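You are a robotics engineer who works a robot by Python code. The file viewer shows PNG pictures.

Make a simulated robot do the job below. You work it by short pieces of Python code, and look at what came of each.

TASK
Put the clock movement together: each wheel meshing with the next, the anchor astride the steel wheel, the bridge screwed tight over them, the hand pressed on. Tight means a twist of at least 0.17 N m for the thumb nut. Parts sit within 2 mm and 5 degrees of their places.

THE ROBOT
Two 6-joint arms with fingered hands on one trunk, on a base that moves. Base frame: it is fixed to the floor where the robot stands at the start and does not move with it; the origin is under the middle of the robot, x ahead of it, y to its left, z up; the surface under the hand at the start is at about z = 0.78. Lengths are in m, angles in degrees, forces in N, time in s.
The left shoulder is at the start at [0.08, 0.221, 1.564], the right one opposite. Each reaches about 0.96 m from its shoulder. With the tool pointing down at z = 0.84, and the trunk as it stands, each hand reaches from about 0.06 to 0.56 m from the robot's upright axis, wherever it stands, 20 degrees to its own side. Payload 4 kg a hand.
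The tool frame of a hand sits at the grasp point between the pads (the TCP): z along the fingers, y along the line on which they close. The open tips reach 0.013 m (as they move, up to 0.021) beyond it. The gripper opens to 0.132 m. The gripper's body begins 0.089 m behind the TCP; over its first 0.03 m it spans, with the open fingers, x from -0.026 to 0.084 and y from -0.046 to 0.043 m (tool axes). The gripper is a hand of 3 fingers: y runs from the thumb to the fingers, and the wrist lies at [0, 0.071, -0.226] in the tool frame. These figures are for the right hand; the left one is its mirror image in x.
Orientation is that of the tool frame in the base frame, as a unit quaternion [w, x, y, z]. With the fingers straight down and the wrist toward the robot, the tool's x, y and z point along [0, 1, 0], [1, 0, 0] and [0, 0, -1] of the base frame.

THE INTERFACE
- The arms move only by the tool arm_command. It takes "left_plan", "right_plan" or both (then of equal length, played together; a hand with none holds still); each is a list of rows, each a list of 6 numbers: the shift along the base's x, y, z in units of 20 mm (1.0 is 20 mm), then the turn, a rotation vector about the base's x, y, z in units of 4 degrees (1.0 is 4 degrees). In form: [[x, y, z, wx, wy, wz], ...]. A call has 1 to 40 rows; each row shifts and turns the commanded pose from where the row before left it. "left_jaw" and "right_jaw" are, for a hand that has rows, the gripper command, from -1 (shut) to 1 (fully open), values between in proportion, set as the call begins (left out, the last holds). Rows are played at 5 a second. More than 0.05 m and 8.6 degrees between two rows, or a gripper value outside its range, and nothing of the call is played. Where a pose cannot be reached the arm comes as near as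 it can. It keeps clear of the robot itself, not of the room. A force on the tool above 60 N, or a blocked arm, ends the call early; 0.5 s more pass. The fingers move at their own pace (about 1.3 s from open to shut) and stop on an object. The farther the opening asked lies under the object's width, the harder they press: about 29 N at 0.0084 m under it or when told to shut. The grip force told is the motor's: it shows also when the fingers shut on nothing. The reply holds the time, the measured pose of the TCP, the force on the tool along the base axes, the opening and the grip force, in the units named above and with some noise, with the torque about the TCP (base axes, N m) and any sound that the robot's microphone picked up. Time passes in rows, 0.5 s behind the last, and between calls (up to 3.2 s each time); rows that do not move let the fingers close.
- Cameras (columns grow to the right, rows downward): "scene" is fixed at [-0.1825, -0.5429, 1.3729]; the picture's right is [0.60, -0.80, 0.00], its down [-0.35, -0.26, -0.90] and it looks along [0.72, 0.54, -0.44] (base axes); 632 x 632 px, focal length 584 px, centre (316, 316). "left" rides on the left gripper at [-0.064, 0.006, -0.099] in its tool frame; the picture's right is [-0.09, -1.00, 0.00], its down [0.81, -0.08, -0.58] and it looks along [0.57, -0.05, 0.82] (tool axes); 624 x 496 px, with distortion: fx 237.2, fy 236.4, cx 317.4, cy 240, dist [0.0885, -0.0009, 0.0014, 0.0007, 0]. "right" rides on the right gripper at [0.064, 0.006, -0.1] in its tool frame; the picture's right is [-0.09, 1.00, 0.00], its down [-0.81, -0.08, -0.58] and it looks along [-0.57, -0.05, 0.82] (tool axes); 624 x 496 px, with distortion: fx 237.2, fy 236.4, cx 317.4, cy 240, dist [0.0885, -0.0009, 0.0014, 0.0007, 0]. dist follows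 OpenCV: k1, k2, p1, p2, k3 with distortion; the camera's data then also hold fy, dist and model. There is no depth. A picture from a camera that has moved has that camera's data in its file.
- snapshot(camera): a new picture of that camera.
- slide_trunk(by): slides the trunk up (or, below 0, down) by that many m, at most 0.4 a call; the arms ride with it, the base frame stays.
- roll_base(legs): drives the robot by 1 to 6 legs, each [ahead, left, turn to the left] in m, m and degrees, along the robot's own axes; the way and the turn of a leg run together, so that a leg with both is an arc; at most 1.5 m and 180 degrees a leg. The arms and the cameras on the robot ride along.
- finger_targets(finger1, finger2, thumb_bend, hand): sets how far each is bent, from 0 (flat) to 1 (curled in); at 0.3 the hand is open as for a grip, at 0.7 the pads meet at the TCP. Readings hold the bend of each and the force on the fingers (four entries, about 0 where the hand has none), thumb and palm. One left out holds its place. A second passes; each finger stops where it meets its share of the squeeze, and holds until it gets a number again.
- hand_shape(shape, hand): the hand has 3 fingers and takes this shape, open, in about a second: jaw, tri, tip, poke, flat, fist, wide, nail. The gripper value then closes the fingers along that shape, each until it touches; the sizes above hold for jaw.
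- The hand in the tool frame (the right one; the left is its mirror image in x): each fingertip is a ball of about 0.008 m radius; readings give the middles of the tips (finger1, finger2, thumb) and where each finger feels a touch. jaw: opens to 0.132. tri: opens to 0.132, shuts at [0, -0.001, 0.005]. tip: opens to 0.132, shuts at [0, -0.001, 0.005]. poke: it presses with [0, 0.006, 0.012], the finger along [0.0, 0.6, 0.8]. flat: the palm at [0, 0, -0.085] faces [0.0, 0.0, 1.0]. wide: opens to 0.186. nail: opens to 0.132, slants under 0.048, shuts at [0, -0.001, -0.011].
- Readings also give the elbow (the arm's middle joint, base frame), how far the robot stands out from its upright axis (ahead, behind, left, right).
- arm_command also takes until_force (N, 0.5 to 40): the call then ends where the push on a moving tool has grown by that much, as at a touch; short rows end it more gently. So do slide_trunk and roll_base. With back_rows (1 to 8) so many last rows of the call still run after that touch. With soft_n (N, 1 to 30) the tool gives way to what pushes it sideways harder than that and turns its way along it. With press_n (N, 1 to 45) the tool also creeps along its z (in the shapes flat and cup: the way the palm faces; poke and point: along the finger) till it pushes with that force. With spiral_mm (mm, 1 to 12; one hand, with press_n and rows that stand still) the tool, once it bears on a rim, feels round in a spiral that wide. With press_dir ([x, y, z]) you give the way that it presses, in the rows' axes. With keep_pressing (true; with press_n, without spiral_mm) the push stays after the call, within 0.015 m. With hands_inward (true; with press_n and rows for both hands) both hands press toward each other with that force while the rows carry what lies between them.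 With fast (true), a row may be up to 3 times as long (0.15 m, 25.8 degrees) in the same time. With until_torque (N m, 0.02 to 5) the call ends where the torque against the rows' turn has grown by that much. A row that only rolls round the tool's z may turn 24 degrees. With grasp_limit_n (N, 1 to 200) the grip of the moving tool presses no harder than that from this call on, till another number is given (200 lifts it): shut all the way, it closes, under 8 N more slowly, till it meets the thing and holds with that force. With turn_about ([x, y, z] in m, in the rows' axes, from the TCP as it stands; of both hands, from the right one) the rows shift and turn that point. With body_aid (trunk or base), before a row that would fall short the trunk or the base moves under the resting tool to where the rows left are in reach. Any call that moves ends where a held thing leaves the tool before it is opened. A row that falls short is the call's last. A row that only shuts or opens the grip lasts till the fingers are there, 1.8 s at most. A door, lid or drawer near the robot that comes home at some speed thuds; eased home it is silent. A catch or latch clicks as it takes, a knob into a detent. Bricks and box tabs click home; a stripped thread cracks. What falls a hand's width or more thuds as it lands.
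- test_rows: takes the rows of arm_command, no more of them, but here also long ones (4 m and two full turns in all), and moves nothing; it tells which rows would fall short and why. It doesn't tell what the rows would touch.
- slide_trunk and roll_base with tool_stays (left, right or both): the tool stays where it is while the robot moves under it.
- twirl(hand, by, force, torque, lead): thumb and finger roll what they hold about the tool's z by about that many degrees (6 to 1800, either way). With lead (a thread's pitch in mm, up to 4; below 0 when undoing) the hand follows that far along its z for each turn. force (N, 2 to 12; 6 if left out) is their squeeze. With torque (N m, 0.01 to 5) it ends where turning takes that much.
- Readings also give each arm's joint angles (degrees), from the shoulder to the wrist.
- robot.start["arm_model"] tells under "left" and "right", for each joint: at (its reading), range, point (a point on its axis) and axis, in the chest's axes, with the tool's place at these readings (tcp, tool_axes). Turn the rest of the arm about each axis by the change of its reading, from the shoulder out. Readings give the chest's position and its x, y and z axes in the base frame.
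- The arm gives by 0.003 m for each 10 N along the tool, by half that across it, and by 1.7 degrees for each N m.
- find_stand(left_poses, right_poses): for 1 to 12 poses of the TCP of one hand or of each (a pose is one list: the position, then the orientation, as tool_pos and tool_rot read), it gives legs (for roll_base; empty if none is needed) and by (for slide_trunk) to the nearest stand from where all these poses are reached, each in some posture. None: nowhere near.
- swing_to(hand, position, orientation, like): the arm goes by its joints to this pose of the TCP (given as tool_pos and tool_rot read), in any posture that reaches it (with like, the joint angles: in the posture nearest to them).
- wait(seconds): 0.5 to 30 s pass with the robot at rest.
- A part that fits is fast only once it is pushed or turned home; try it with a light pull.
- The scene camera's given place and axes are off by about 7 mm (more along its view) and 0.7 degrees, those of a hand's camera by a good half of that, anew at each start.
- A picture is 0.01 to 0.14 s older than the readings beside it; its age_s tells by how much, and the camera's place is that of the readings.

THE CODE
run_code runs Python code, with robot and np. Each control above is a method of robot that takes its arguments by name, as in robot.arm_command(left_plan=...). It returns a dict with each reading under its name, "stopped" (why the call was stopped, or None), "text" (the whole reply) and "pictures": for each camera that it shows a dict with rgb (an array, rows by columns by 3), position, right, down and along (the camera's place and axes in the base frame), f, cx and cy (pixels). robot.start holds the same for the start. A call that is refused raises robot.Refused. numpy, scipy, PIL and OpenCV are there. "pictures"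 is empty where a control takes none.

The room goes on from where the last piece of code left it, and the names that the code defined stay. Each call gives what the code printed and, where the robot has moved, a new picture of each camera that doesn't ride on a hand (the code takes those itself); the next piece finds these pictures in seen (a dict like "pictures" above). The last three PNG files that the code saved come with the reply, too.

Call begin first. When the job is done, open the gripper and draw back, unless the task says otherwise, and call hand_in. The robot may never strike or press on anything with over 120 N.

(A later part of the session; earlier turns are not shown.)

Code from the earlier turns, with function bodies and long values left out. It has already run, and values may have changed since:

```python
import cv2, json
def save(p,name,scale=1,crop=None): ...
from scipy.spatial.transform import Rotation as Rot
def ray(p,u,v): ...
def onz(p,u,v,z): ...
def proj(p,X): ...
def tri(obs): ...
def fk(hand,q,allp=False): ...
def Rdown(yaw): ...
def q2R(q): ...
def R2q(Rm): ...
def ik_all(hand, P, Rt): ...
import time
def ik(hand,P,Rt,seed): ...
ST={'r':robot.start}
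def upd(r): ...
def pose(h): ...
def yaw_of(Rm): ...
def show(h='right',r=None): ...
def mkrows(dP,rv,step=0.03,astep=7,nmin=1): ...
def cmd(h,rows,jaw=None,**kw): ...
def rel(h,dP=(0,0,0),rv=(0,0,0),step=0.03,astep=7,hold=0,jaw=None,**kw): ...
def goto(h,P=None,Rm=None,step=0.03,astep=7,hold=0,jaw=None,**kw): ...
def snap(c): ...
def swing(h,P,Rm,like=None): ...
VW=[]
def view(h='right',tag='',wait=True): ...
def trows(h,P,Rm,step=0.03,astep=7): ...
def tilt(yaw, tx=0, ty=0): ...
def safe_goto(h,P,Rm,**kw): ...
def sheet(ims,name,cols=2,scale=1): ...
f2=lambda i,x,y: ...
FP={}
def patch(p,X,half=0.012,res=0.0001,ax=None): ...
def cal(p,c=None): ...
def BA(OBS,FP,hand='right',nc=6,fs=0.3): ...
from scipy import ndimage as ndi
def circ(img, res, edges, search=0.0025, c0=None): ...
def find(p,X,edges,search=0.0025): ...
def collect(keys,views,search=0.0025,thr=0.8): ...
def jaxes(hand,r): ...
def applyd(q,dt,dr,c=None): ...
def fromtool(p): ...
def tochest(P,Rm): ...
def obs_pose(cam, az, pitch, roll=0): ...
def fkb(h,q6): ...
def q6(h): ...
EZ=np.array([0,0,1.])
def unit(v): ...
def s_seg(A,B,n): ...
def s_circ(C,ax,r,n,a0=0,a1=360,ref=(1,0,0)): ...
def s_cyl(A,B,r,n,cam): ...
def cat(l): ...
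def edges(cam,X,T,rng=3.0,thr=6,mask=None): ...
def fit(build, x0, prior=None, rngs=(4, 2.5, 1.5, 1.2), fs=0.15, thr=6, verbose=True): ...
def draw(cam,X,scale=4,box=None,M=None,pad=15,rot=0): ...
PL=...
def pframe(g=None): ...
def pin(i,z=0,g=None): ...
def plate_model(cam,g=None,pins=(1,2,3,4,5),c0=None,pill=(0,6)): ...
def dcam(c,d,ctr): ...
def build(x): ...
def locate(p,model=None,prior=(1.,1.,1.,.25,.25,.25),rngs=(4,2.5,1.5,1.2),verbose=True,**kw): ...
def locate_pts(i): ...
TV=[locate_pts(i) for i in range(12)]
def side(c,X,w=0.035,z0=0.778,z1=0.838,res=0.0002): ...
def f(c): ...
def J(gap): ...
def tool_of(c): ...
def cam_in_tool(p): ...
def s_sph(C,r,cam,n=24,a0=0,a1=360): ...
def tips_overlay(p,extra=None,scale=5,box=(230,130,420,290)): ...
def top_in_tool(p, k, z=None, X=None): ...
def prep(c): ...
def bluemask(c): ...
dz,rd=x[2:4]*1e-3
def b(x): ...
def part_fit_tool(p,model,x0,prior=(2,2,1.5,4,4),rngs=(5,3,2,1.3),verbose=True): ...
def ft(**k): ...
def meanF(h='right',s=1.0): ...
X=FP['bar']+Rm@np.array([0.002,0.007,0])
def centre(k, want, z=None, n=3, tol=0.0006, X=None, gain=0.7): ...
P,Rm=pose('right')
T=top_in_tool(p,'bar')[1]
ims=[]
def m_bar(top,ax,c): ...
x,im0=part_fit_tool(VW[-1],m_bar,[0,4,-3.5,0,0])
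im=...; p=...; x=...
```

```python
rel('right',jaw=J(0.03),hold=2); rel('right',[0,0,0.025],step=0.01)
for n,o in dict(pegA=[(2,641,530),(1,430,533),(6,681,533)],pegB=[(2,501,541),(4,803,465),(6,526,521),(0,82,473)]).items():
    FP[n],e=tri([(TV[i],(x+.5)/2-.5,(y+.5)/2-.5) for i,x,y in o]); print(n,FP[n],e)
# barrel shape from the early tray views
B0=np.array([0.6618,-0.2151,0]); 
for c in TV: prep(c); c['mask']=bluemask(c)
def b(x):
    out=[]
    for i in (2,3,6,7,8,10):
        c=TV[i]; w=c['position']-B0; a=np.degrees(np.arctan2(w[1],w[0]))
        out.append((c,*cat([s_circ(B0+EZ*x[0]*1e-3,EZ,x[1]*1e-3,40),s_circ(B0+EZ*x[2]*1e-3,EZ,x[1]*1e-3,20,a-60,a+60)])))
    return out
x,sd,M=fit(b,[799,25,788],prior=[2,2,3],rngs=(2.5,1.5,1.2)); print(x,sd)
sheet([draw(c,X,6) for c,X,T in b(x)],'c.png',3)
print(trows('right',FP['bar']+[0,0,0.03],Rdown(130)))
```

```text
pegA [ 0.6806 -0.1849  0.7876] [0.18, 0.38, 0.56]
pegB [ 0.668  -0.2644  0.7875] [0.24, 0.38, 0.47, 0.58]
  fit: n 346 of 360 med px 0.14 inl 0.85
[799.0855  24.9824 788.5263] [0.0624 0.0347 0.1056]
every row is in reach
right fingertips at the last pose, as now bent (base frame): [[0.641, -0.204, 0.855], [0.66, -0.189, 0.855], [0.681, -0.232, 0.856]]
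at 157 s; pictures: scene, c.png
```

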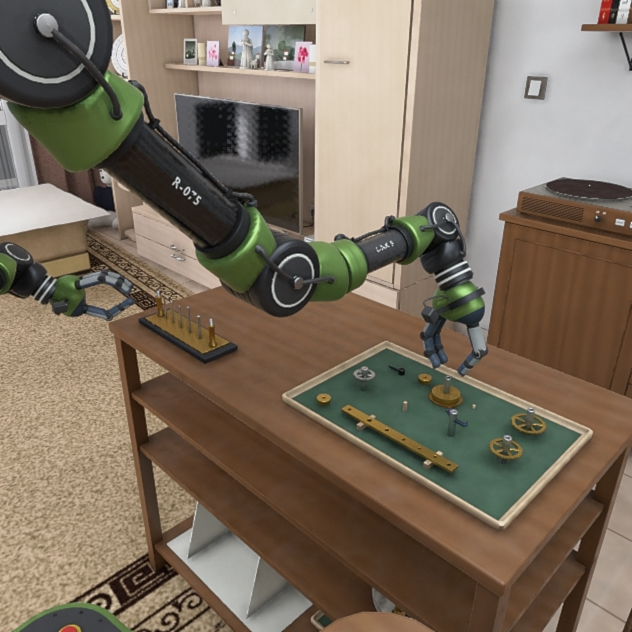

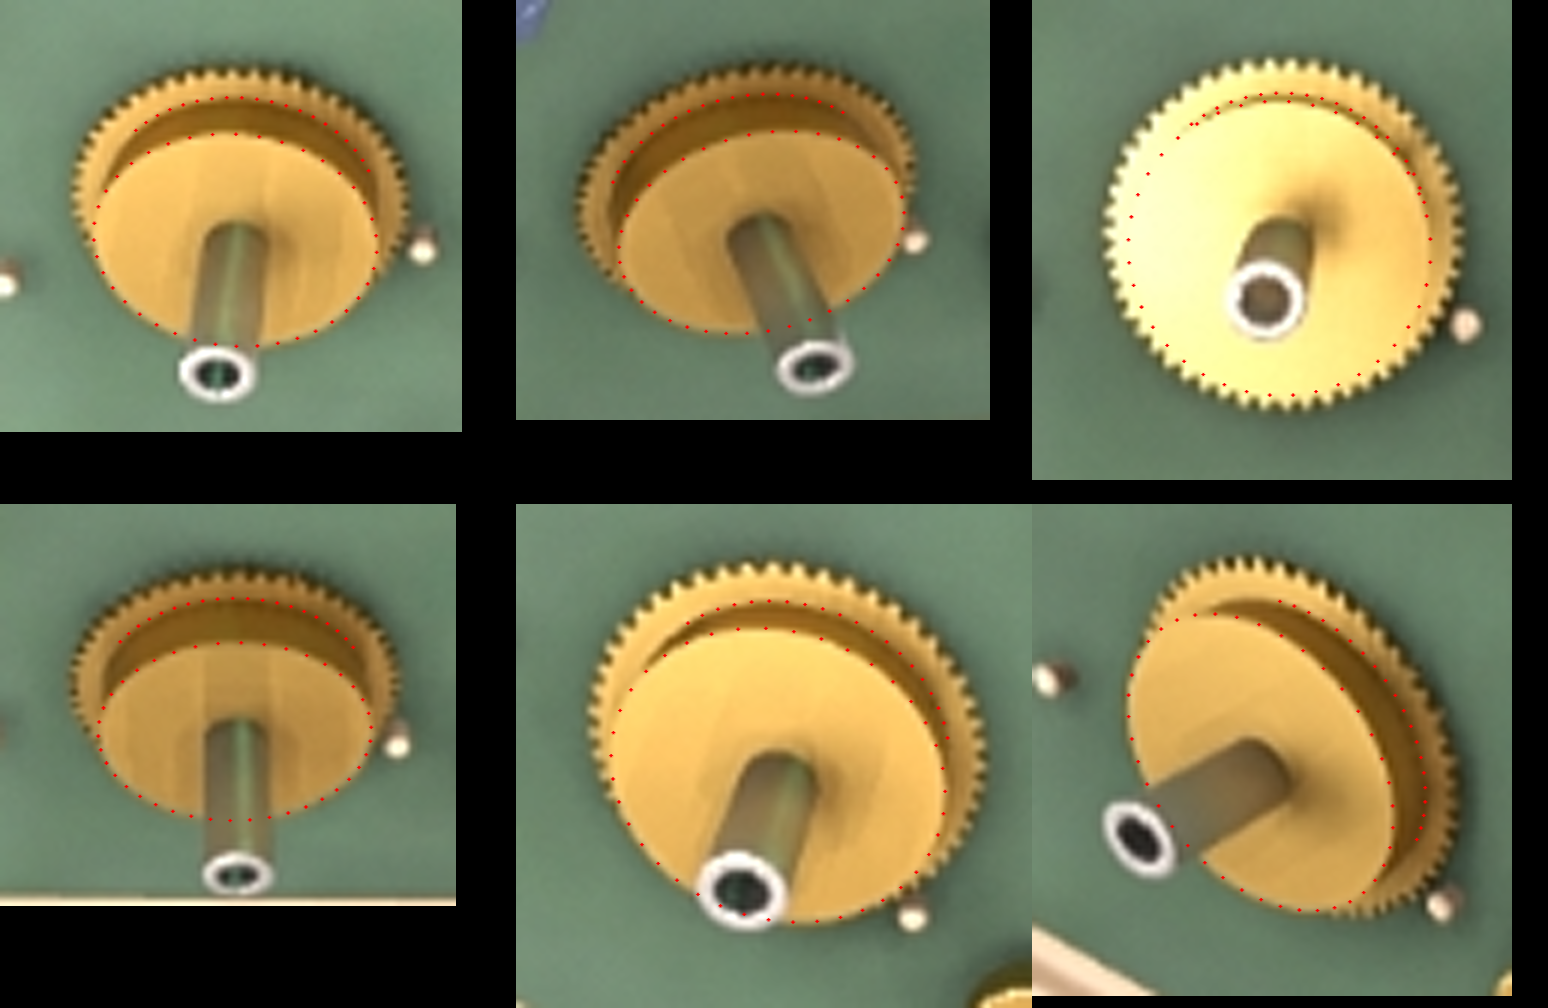

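```python
dz,rd=0.0308,0.025
rel('right',jaw=J(0.068),hold=2)
goto('right',FP['bar']+[0,0,0.012],Rdown(125)); p=view(); W,T,D,inl=top_in_tool(p,'bar'); print(W,T,D,inl)
FP['bar']=W
P,Rm=pose('right'); rel('right',Rm@(T-[0,0.0007,-0.02]),step=0.008,until_force=3); show()
def servo_part(model,x0,want,n=2,tol=0.0007,gain=0.75,prior=(2,2,2,.1,.1)):
    x=np.array(x0,float)
    for it in range(n+1):
        p=view(); x[3:5]=0; x,im=part_fit_tool(p,model,x,prior); e=x[:3]*1e-3-np.array(want); P,Rm=pose('right'); print('   P',P,'world top',P+Rm@x[:3]*1e-3)
        if np.abs(e).max()<tol or it==n: return x,im
        g=1 if np.linalg.norm(e)>0.004 else gain
        rel('right',Rm@e*g,step=0.008,until_force=4); x[:3]-=e*g*1e3
x,im=servo_part(m_bar,[0,0.7,-20,0,0],[0,0.0007,-0.0284]); save(im,'c.png')
```

```text
[ 0.6626 -0.212   0.8299] [0.     0.0033 0.0118] [ 7.2872 11.9358] 0.8958333333333334
right t 162.5 pos [ 0.6633 -0.2116  0.8104] yaw 125.2 z [ 0.003 -0.001 -1.   ] F [-0.2, 0.2, 1.1] M [0.0, 0.0, 0.04] gap 0.0677 grip 0.0 q [12.0, 28.0, 0.0, 63.2, -30.4, -62.5, -129.9] stop: None
  fit: n 106 of 110 med px 0.11 inl 0.95
  top in tool [ -0.47   0.57 -20.25] tilt [-0.05 -0.05] sd [0.07 0.04 0.09 0.09 0.07]
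   P [ 0.6632 -0.2115  0.8103] world top [ 0.6632 -0.2107  0.8305]
  fit: n 106 of 110 med px 0.12 inl 0.92
  top in tool [  0.12   0.98 -27.87] tilt [-0.06 -0.07] sd [0.06 0.03 0.08 0.09 0.07]
   P [ 0.6637 -0.2127  0.8021] world top [ 0.663  -0.2119  0.83  ]
at 164 s; pictures: scene, c.png
```

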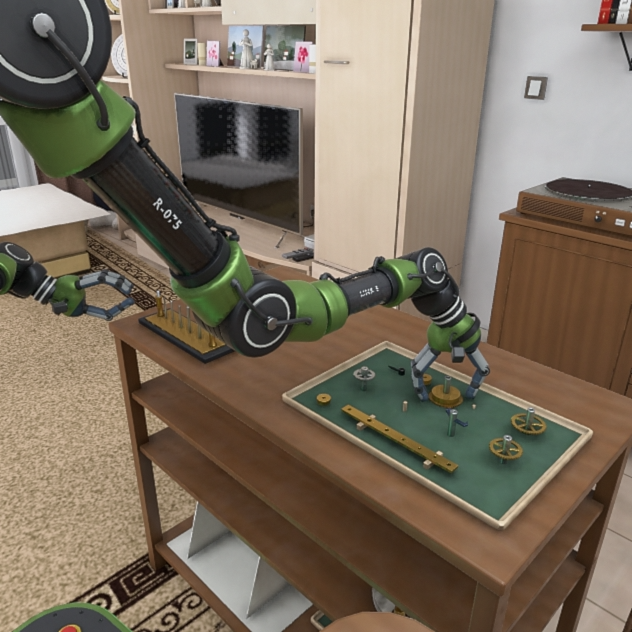

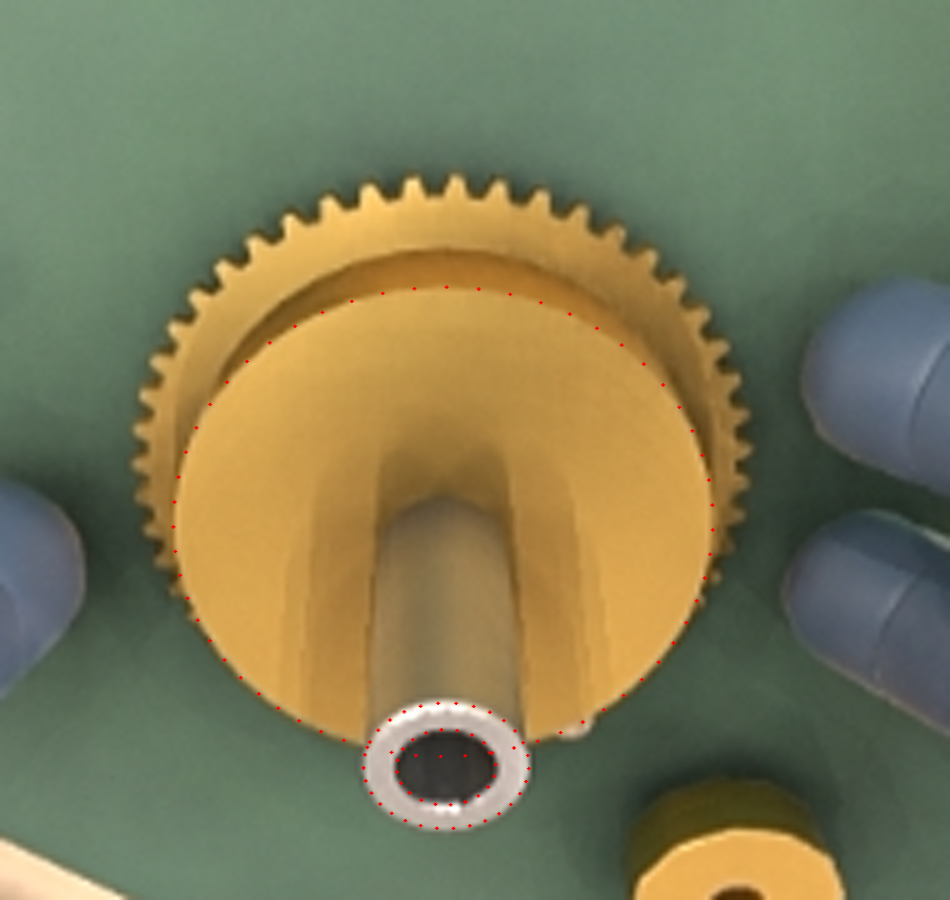

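```python
def grip_info(): 
    r=ST['r']; print('  gap',r['right_finger_gap'],'grip',r['right_grasp_force'],'forces',r['right_finger forces'],'touch',r.get('right_touch'),'tips',r['right_fingertips'],'F',r.get('right_mean force'),r['stopped'])
rel('right',[0,0,-0.0005])
rel('right',jaw=J(0.04),hold=5,grasp_limit_n=12); grip_info()
p=view(); x,im0=part_fit_tool(p,m_bar,[0,1,-28.4,0,0])
rel('right',[0,0,0.012],step=0.003)
for i in range(2):
    F=meanF(s=2); grip_info(); p=view(wait=False); x,im=part_fit_tool(p,m_bar,x)
sheet([im0,im],'c.png',2,0.8)
```

```text
gap 0.0431 grip 8.8 forces [4.8, 4.0, 0.0, 0.0, 9.2, 0.0] touch [[0.0074, 0.0299, 0.0134], [-0.0072, 0.0294, 0.0132], [0.0019, -0.0232, 0.005]] tips [[0.0118, 0.0291, 0.0065], [-0.012, 0.0295, 0.0051], [0.0002, -0.0297, 0.0033]] F [-0.08, -0.54, 0.58] None
  fit: n 68 of 110 med px 0.34 inl 0.56
  top in tool [  1.9    0.9  -29.51] tilt [ 0.9 -2.4] sd [0.13 0.05 0.19 0.17 0.17]
  gap 0.043 grip 10.1 forces [5.3, 4.0, 0.0, 0.0, 9.4, 0.1] touch [[0.0072, 0.0284, 0.0139], [-0.0065, 0.0286, 0.0134], [0.002, -0.0233, 0.0047]] tips [[0.012, 0.0302, 0.0045], [-0.012, 0.0295, 0.0051], [0.0002, -0.0297, 0.0033]] F [0.11, 0.19, -1.17] None
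  fit: n 94 of 110 med px 0.14 inl 0.97
  top in tool [  1.12   2.65 -28.23] tilt [0.05 1.89] sd [0.08 0.03 0.09 0.12 0.1 ]
  gap 0.043 grip 10.5 forces [5.3, 4.0, 0.0, 0.0, 9.3, 0.1] touch [[0.0071, 0.0296, 0.0142], [-0.007, 0.0292, 0.013], [0.0024, -0.0229, 0.0038]] tips [[0.012, 0.0302, 0.0045], [-0.012, 0.0295, 0.0051], [0.0002, -0.0297, 0.0033]] F [-0.07, 0.13, -0.99] None
  fit: n 94 of 110 med px 0.13 inl 0.95
  top in tool [  1.1    2.64 -28.21] tilt [0.05 1.89] sd [0.07 0.03 0.09 0.11 0.09]
at 173 s; pictures: scene, c.png
```

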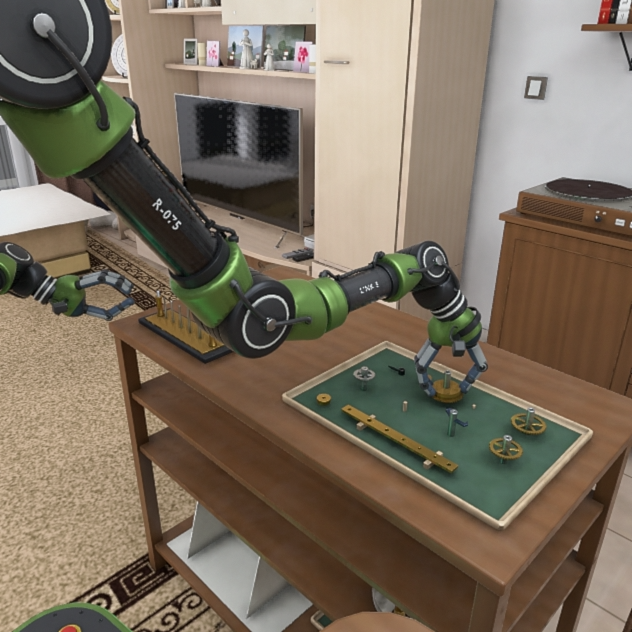

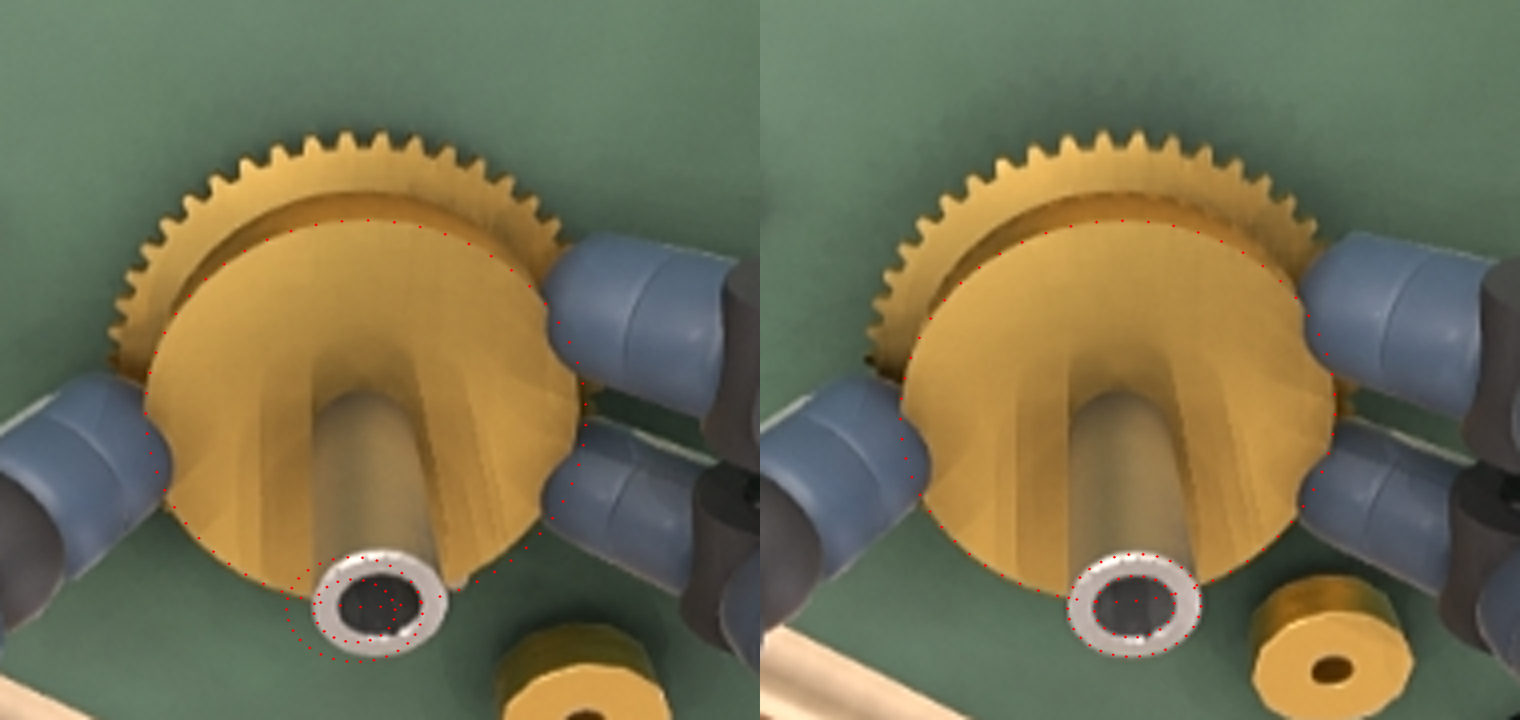

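```python
TL=0.046
def axis_of(x): return unit([np.radians(x[3]),np.radians(x[4]),-1])
def align_R(x,yaw):
    R0=Rdown(yaw); a=R0@axis_of(x); v=np.cross(a,EZ); s=np.linalg.norm(v)
    return (Rot.from_rotvec(v/s*np.arcsin(s)).as_matrix() if s>1e-9 else np.eye(3))@R0
def pose_for(x,yaw,bottom,L=TL):
    Rm=align_R(x,yaw); return np.array(bottom)-Rm@(np.array(x[:3])*1e-3-axis_of(x)*L),Rm
XH=x.copy()
rel('right',[0,0,0.09],step=0.015)
safe_goto('right',[0.60,0.05,0.915],Rdown(140),step=0.025)
P,Rm=pose_for(XH,171.3,pin(1,0.895)); safe_goto('right',P,Rm,step=0.025)
P,Rm=pose_for(XH,171.3,pin(1,0.862)); safe_goto('right',P,Rm,step=0.008,until_force=3); show(); grip_info()
pr=view(); pl=view('left',wait=False); XH,im=part_fit_tool(pr,m_bar,XH)
save(pr,'c.png',2); save(np.rot90(pl['rgb'],-1),'d.png',4,(240,230,496,490))
```

```text
right t 182.9 pos [0.5465 0.2972 0.8784] yaw 171.4 z [-0.036 -0.002 -0.999] F [1.5, -0.7, -1.6] M [-0.01, 0.03, -0.01] gap 0.0431 grip 10.1 q [-40.7, 24.5, 0.0, 79.4, -29.3, -79.0, -131.8] stop: None
  gap 0.0431 grip 10.1 forces [5.3, 4.5, 0.0, 0.1, 9.9, 0.0] touch [[0.0075, 0.0286, 0.013], [-0.0073, 0.0281, 0.0131], [0.0021, -0.0239, 0.004]] tips [[0.012, 0.0302, 0.0045], [-0.0123, 0.0298, 0.0043], [-0.0001, -0.0289, 0.0044]] F None None
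  fit: n 90 of 110 med px 0.16 inl 0.90
  top in tool [  0.67   1.93 -27.98] tilt [-1.09  1.64] sd [0.07 0.05 0.09 0.11 0.1 ]
at 183 s; pictures: scene, c.png, d.png
```

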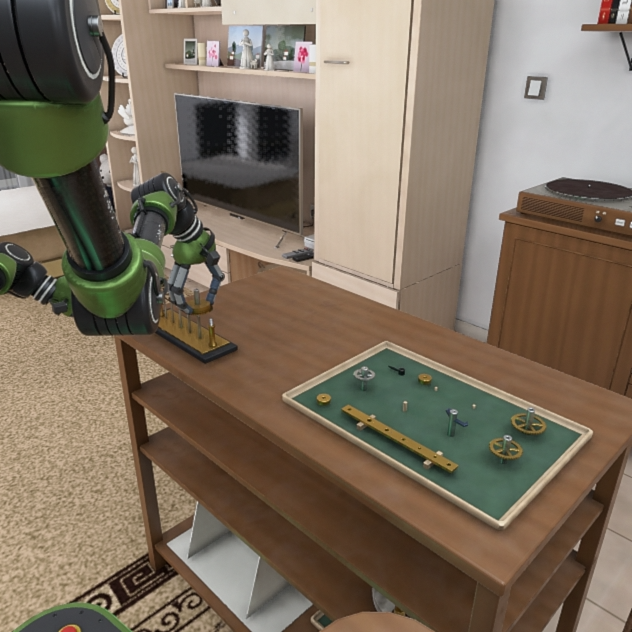

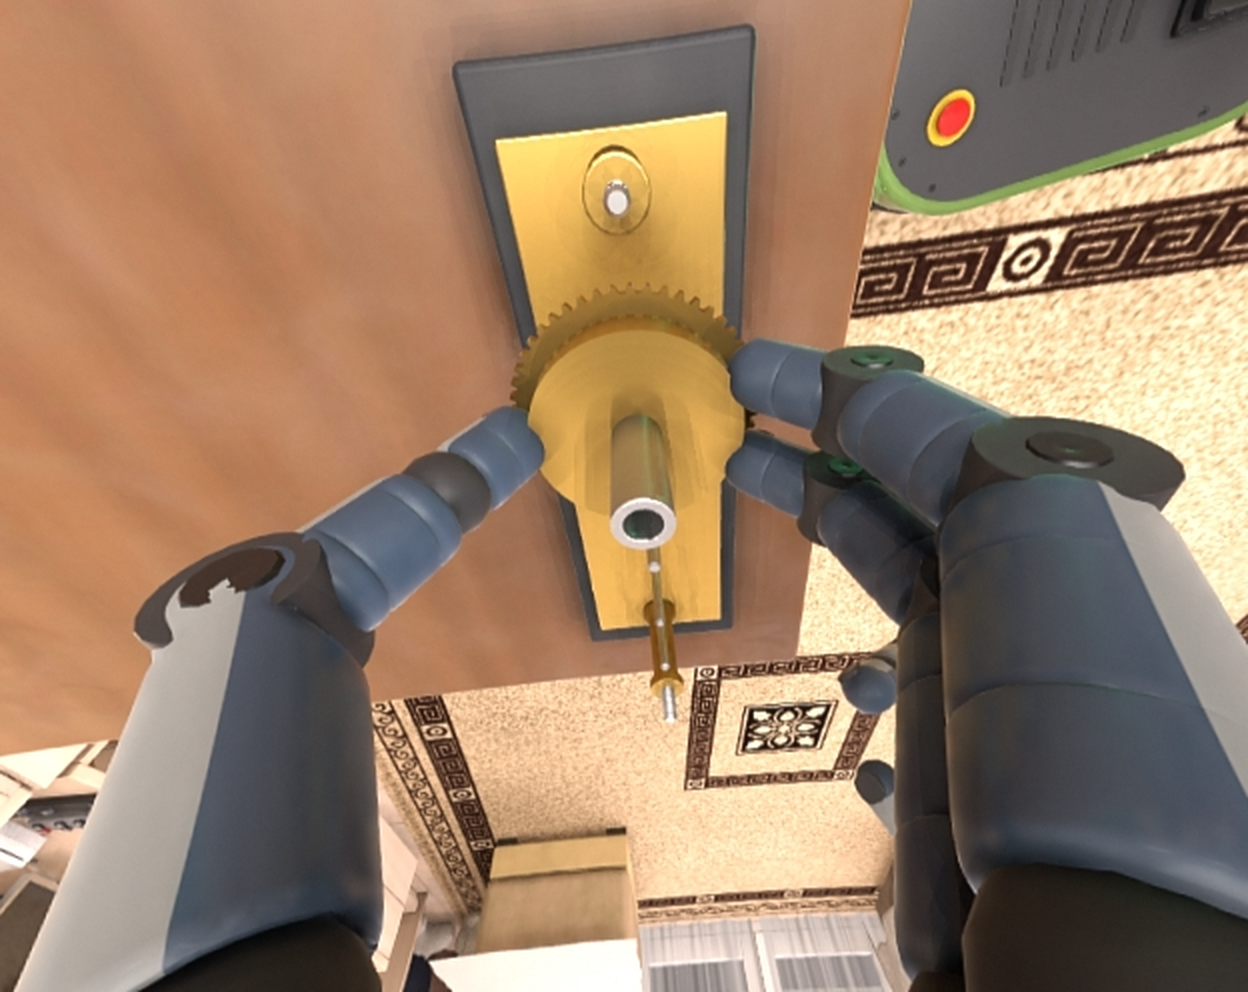

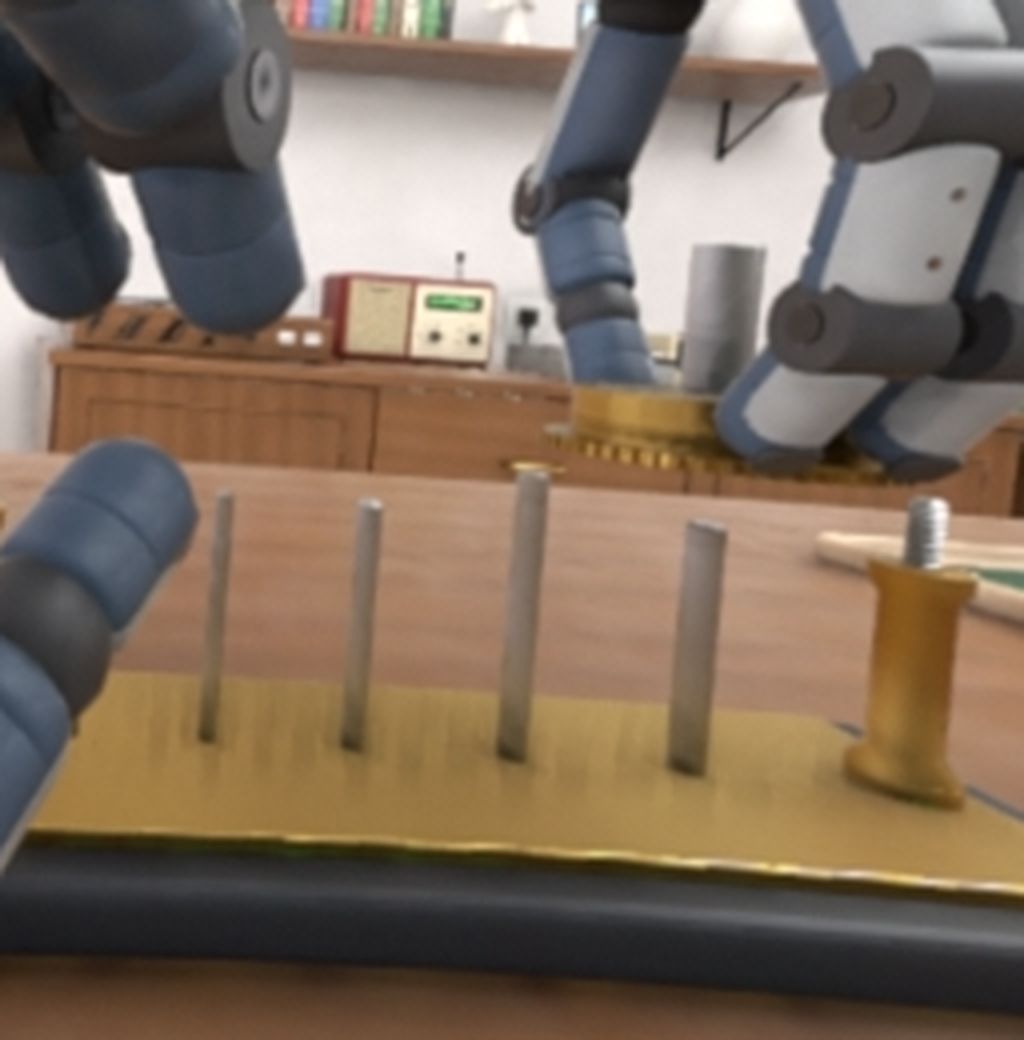

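```python
def hullmask(c,X,grow=2):
    m=np.zeros(c['rgb'].shape[:2],np.uint8); cv2.fillConvexPoly(m,cv2.convexHull(np.round(proj(c,X)).astype(np.int32)),1)
    return ndi.binary_dilation(m,iterations=grow) if grow else m>0
def fingermask(c,P,Rm,tips):
    m=np.zeros(c['rgb'].shape[:2],bool)
    for t in tips:
        t=np.array(t); s=np.sign(t[1]) if abs(t[0])<0.006 else 1; s=-1 if abs(t[0])<0.006 else 1
        a=P+Rm@t; b=P+Rm@(t+[0,s*0.018,-0.014]); d=P+Rm@(t+[0,s*0.03,-0.04])
        m|=hullmask(c,np.r_[s_sph(a,0.009,c)[0],s_sph(b,0.011,c)[0]],1); m|=hullmask(c,np.r_[s_sph(d,0.012,c)[0],s_sph(b,0.011,c)[0]],1)
    return m
PART=dict(bar=dict(rb=.0036,dz=.0308,rw=.031,zw=.0415,free=.031))
def vis_arc(C,ax,r,c,near,n,half=70):
    w=c['position']-C; w=w-ax*(w@ax); w=unit(w)*(1 if near else -1)
    return s_circ(C,ax,r,n,-half,half,ref=w)
def m_part(k,top,ax,c,side=False):
    g=PART[k]; l=[]
    if not side:
        l+=[s_circ(top,ax,0.006,30),s_circ(top,ax,g['rb'],20),s_cyl(top-ax*0.004,top-ax*(g['free']-0.003),0.006,12,c)]
        if k=='bar': l+=[s_circ(top-ax*g['dz'],ax,0.025,60),vis_arc(top-ax*g['zw'],ax,0.025,c,True,16,45)]
        if 'ri' in g: l+=[s_circ(top-ax*g['zw'],ax,g['ri'],60)]
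        if g.get('low'): l+=[s_cyl(top-ax*g['low'][0],top-ax*g['low'][1],0.006,10,c)]
    else:
        l+=[s_cyl(top-ax*0.001,top-ax*(g['free']-0.002),0.006,16,c),vis_arc(top,ax,0.006,c,(c['position']-top)@ax<0,6,50)]
        if k=='bar': l+=[s_cyl(top-ax*(g['dz']+.001),top-ax*(g['zw']-.001),0.025,8,c)]
        if g.get('slow'): l+=[s_cyl(top-ax*g['slow'][0],top-ax*g['slow'][1],0.006,12,c),vis_arc(top-ax*TL,ax,0.006,c,(c['position']-top+ax*TL)@ax>0,6,50)]
    return cat(l)
def part_hull(k,top,ax,c):
    g=PART[k]
    m=hullmask(c,np.r_[s_circ(top,ax,0.0065,16)[0],s_circ(top-ax*TL,ax,0.0065,16)[0]])
    if g.get('rw'): m|=hullmask(c,np.r_[s_circ(top-ax*(g.get('dz',g['zw'])),ax,g['rw']-(0.005 if k=='bar' else 0),32)[0],s_circ(top-ax*g['zw'],ax,g['rw'],32)[0],s_circ(top-ax*(g['zw']+.003),ax,g['rw'],32)[0]])
    return m
PLACED={}
LD=[np.zeros(6)]
def measure(k,i,x0,pr=None,pl=None,zref=None,pic=True,useL=True,rngs=(3,2,1.3)):
    if pr is None: pr=view(); pl=view('left',wait=False)
    cr=prep(cal(pr)); cl=prep(cal(pl)); P,Rm=tool_of(cr); tips=pr['r']['right_fingertips']
    top=P+Rm@np.array(x0[:3])*1e-3; ax=Rm@axis_of(x0)
    D=[]
    for c in (cr,cl):
        fm=fingermask(c,P,Rm,tips); fm|=bluemask(c) if k!='anc' else fm
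        if c is cl: fm|=bluemask(c)
        m=fm|part_hull(k,top,ax,c)
        for kk,j in PLACED.items(): m|=part_hull(kk,pin(j,0.797+TL),EZ,c)
        c['mask']=m; c['fm']=fm
    XR,TR=plate_model(cr); XL,TLl=plate_model(cl)
    ex=[m_part(kk,pin(j,0.797+TL),EZ,cl,True) for kk,j in PLACED.items()]
    xr,sr,_=fit(lambda x:[(dcam(cr,x,P),XR,TR)],np.zeros(6),(.7,.7,.7,.15,.15,.15),verbose=False)
    xl,sl,_=fit(lambda x:[(dcam(cl,x,cl['P']),XL,TLl)],LD[0],(1,1,1,.2,.2,.2),verbose=False)
    def unpack(x):
        qr=dcam(cr,x[5:11],P); ql=dcam(cl,x[11:17],cl['P']); P2,R2=tool_of(qr)
        return qr,ql,P2+R2@x[:3]*1e-3,R2@axis_of(x)
    def b(x):
        qr,ql,top,ax=unpack(x); a=dict(qr,mask=cr['fm']); l=dict(ql,mask=cl['fm'])
        return [(qr,XR,TR),(ql,XL,TLl),(a,*m_part(k,top,ax,a))]+([(l,*m_part(k,top,ax,l,True))] if useL else [])
    x,sd,M=fit(b,np.r_[x0[:5],xr,xl],[2,2,2,3,3]+[.5,.5,.5,.15,.15,.15]*2,rngs)
    qr,ql,top,ax=unpack(x); LD[0]=x[11:17]
    zr=(PL['zp2' if i==2 else 'zp']*1e-3) if zref is None else zref
    bot=top-ax*TL; at=top-ax*(top[2]-min(max(zr,bot[2]),top[2]))/ax[2]; O,U,V=pframe()
    e=at-pin(i,at[2]); eb=bot-pin(i,bot[2])
    print('  part in tool',x[:5].round(2),'dR',x[5:11].round(2),'dL',x[11:17].round(2))
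    print('  offset u,v at pin top %.2f %.2f | bottom %.2f %.2f z %.1f | tilt u,v %.2f %.2f'%(e@U*1e3,e@V*1e3,eb@U*1e3,eb@V*1e3,bot[2]*1e3,np.degrees(ax@U),np.degrees(ax@V)))
    if pic:
        B=b(x); 
        def vis(j):
            ok=M[j][2]; return B[j][1][ok]
        ur=proj(qr,top); ul=proj(ql,pin(i,0.85))
        a=draw(qr,np.r_[vis(0),vis(2)],4,(230,60,420,300)); box=(int(np.clip(ul[0]-85,0,624-170)),int(np.clip(ul[1]-90,0,496-180))); 
        l=draw(ql,np.r_[vis(1),vis(3)] if useL else vis(1),5,box+(box[0]+170,box[1]+180),rot=-1)
        sheet([a,l],'c.png')
    return dict(x=x[:5],e=e,bot=bot,top=top,ax=ax,qr=qr,ql=ql,pr=pr,pl=pl)
t=time.time(); m=measure('bar',1,XH,pr,pl); print(time.time()-t)
```

```text
fit: n 641 of 902 med px 0.16 inl 0.83
  part in tool [  0.68   1.97 -27.99  -1.06   1.7 ] dR [ 1.08 -0.19  0.61  0.06  0.19 -0.04] dL [-0.07  0.12  2.12  0.42  0.99  0.35]
  offset u,v at pin top 0.12 -0.94 | bottom 0.12 -0.94 z 861.7 | tilt u,v 1.49 -0.45
2.005950689315796
at 183 s; pictures: c.png
```

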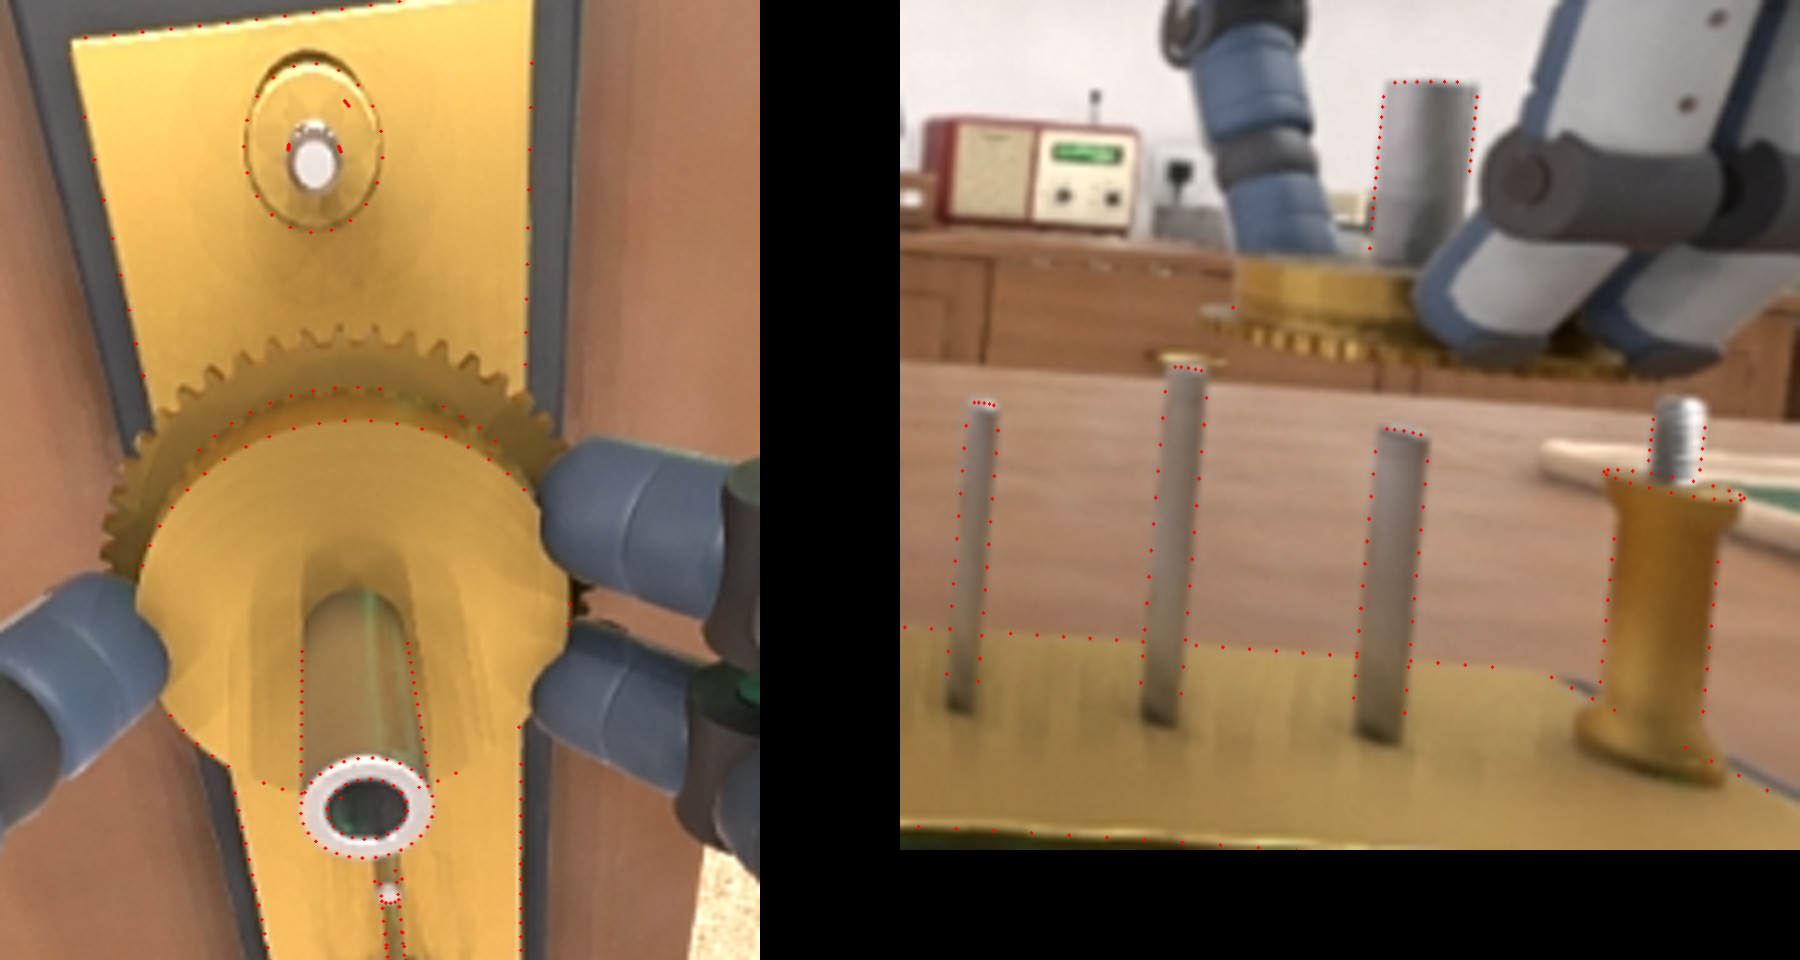

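```python
def correct(m,i,zbot,gain=1.0,dotilt=True,**kw):
    ax=m['ax']; v=np.cross(ax,EZ)*(gain if dotilt else 0); Rr=Rot.from_rotvec(v).as_matrix()
    P,Rm=tool_of(m['qr']); b2=P+Rr@(m['bot']-P); want=pin(i,zbot); d=want-b2
    d0=want-m['bot']; d[:2]-=(1-gain)*d0[:2]
    return rel('right',d,np.degrees(v),step=0.004,astep=1.5,**kw)
def servo(k,i,m,zbot,n=4,tol=0.0003,ttol=0.6,**kw):
    for it in range(n):
        big=np.linalg.norm(m['e'][:2])>0.0015
        correct(m,i,zbot,1.0 if (big or it==0) else 0.8,dotilt=np.degrees(np.linalg.norm(m['ax'][:2]))>ttol*0.7)
        m=measure(k,i,m['x'],**kw)
        if np.linalg.norm(m['e'][:2])<tol and np.degrees(np.linalg.norm(m['ax'][:2]))<ttol: break
    return m
m=servo('bar',1,m,0.8515); show()
```

```text
fit: n 624 of 902 med px 0.17 inl 0.83
  part in tool [  0.69   1.96 -28.01  -1.     1.7 ] dR [ 0.91 -0.2   0.89 -0.17  0.2   0.04] dL [-0.11 -0.06  2.22  0.46  1.03  0.42]
  offset u,v at pin top -0.19 -1.02 | bottom -0.19 -1.02 z 851.8 | tilt u,v 0.28 -0.01
  fit: n 625 of 902 med px 0.16 inl 0.83
  part in tool [  0.65   1.97 -27.95  -1.06   1.72] dR [-0.25  0.32  0.57 -0.03  0.09  0.05] dL [-0.16  0.01  2.23  0.49  1.    0.39]
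  offset u,v at pin top 0.05 0.33 | bottom 0.05 0.33 z 851.1 | tilt u,v 0.31 0.03
  fit: n 621 of 902 med px 0.15 inl 0.83
  part in tool [  0.68   1.98 -27.99  -1.07   1.75] dR [-0.29  0.3   0.52 -0.    0.09  0.04] dL [-0.17 -0.02  2.39  0.53  1.05  0.4 ]
  offset u,v at pin top -0.00 0.36 | bottom -0.00 0.36 z 851.1 | tilt u,v 0.28 0.05
  fit: n 624 of 902 med px 0.16 inl 0.83
  part in tool [  0.7    1.97 -28.02  -1.     1.69] dR [ 0.24 -0.27  1.59 -0.01  0.09 -0.03] dL [-0.23  0.    2.43  0.53  1.06  0.41]
  offset u,v at pin top 0.21 -0.31 | bottom 0.21 -0.31 z 851.8 | tilt u,v 0.22 -0.02
right t 187.5 pos [0.5458 0.2951 0.8692] yaw 171.4 z [-0.025  0.02  -0.999] F [-0.6, -0.7, -1.5] M [-0.03, 0.0, -0.02] gap 0.0431 grip 10.2 q [-40.6, 23.4, 0.0, 79.4, -29.0, -77.0, -130.7] stop: None
at 187 s; pictures: scene, c.png
```

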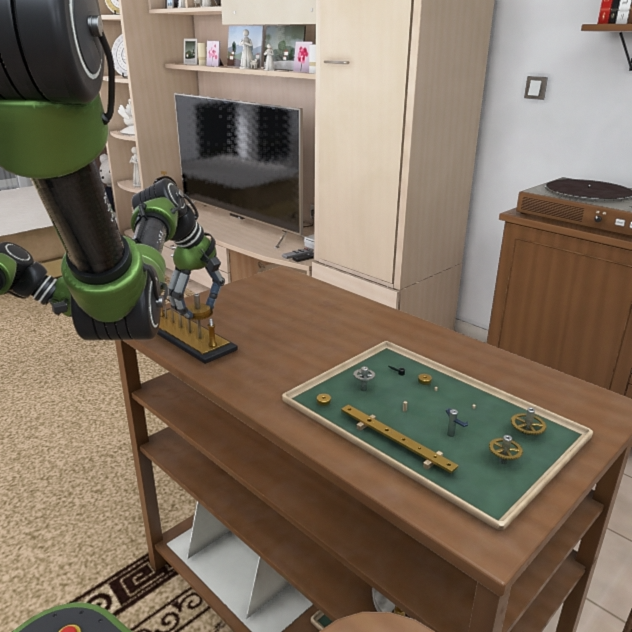

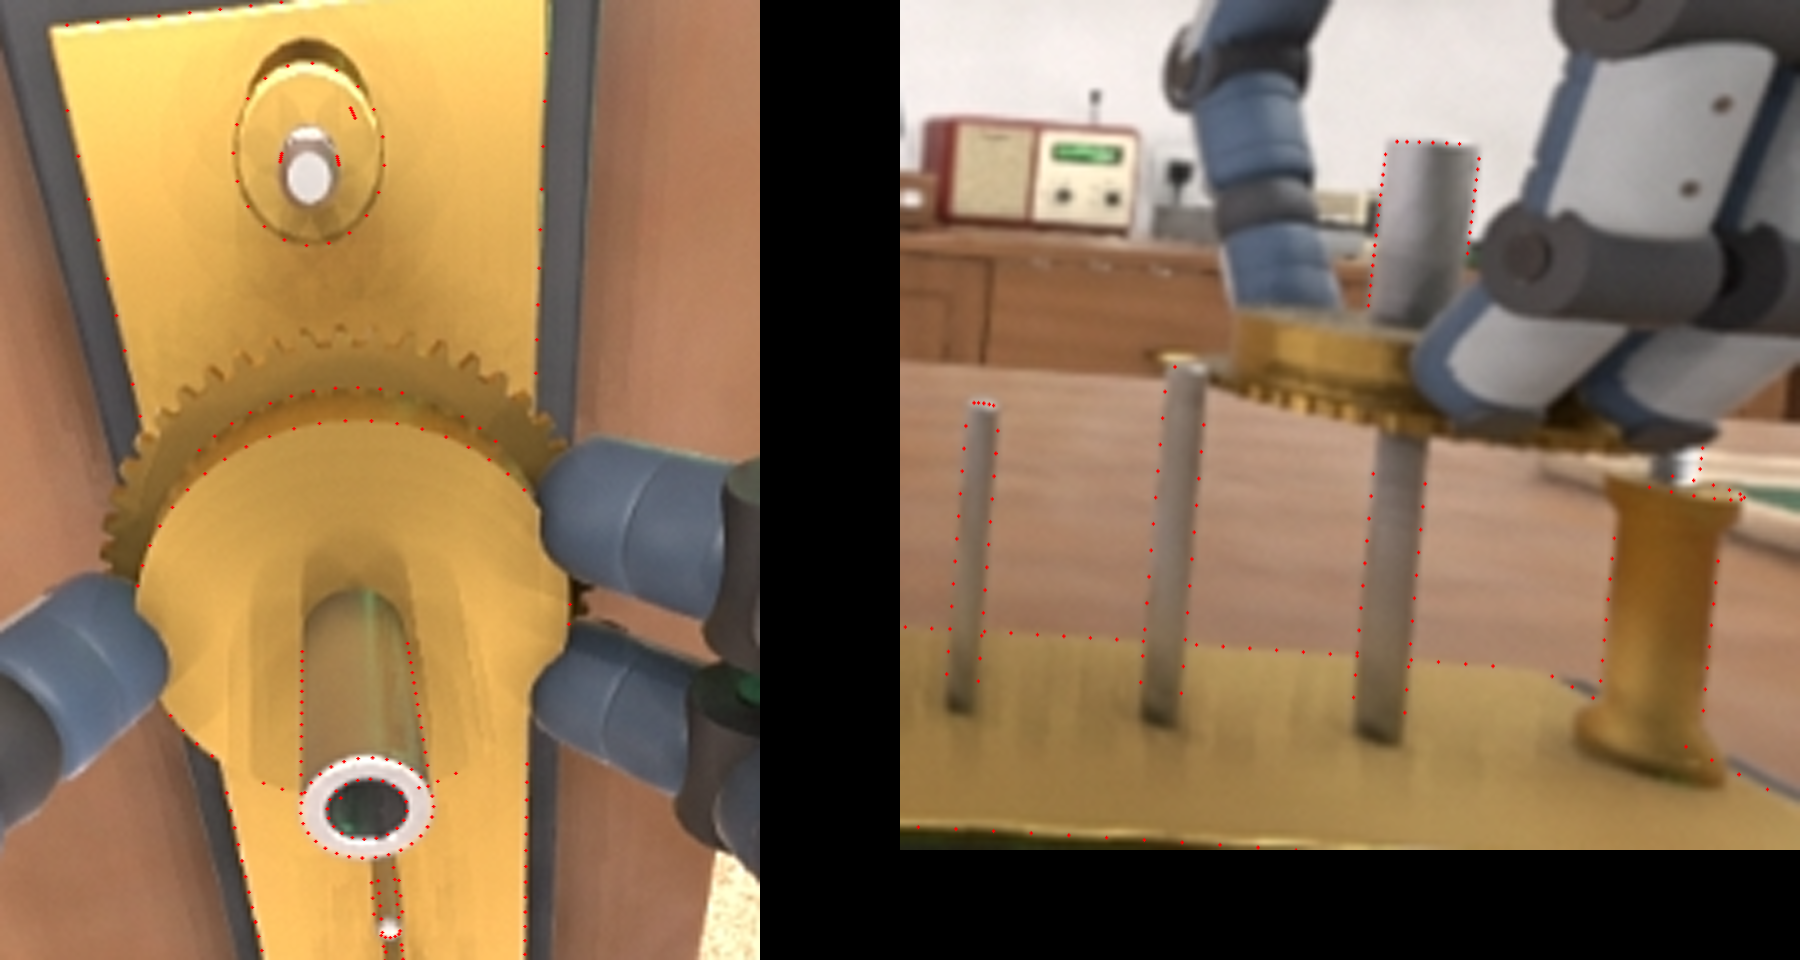

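```python
r=rel('right',[0,0,-0.010],step=0.001,until_force=3); show(); print(meanF())
m=measure('bar',1,m['x'])
```

```text
right t 189.8 pos [0.5456 0.2954 0.8607] yaw 171.4 z [-0.025  0.02  -0.999] F [-0.4, 1.0, -0.7] M [0.02, 0.02, 0.0] gap 0.0431 grip 10.5 q [-40.5, 23.1, 0.0, 78.2, -29.1, -75.7, -130.1] stop: None
[-0.18 -0.09 -1.07]
  fit: n 612 of 902 med px 0.18 inl 0.81
  part in tool [  0.76   1.99 -28.01  -1.     1.74] dR [ 0.45 -0.4   0.83 -0.05  0.12 -0.01] dL [ 0.31 -0.05  1.96  0.44  0.99  0.28]
  offset u,v at pin top 0.33 -0.09 | bottom 0.30 -0.09 z 841.9 | tilt u,v 0.24 0.02
at 191 s; pictures: scene, c.png
```

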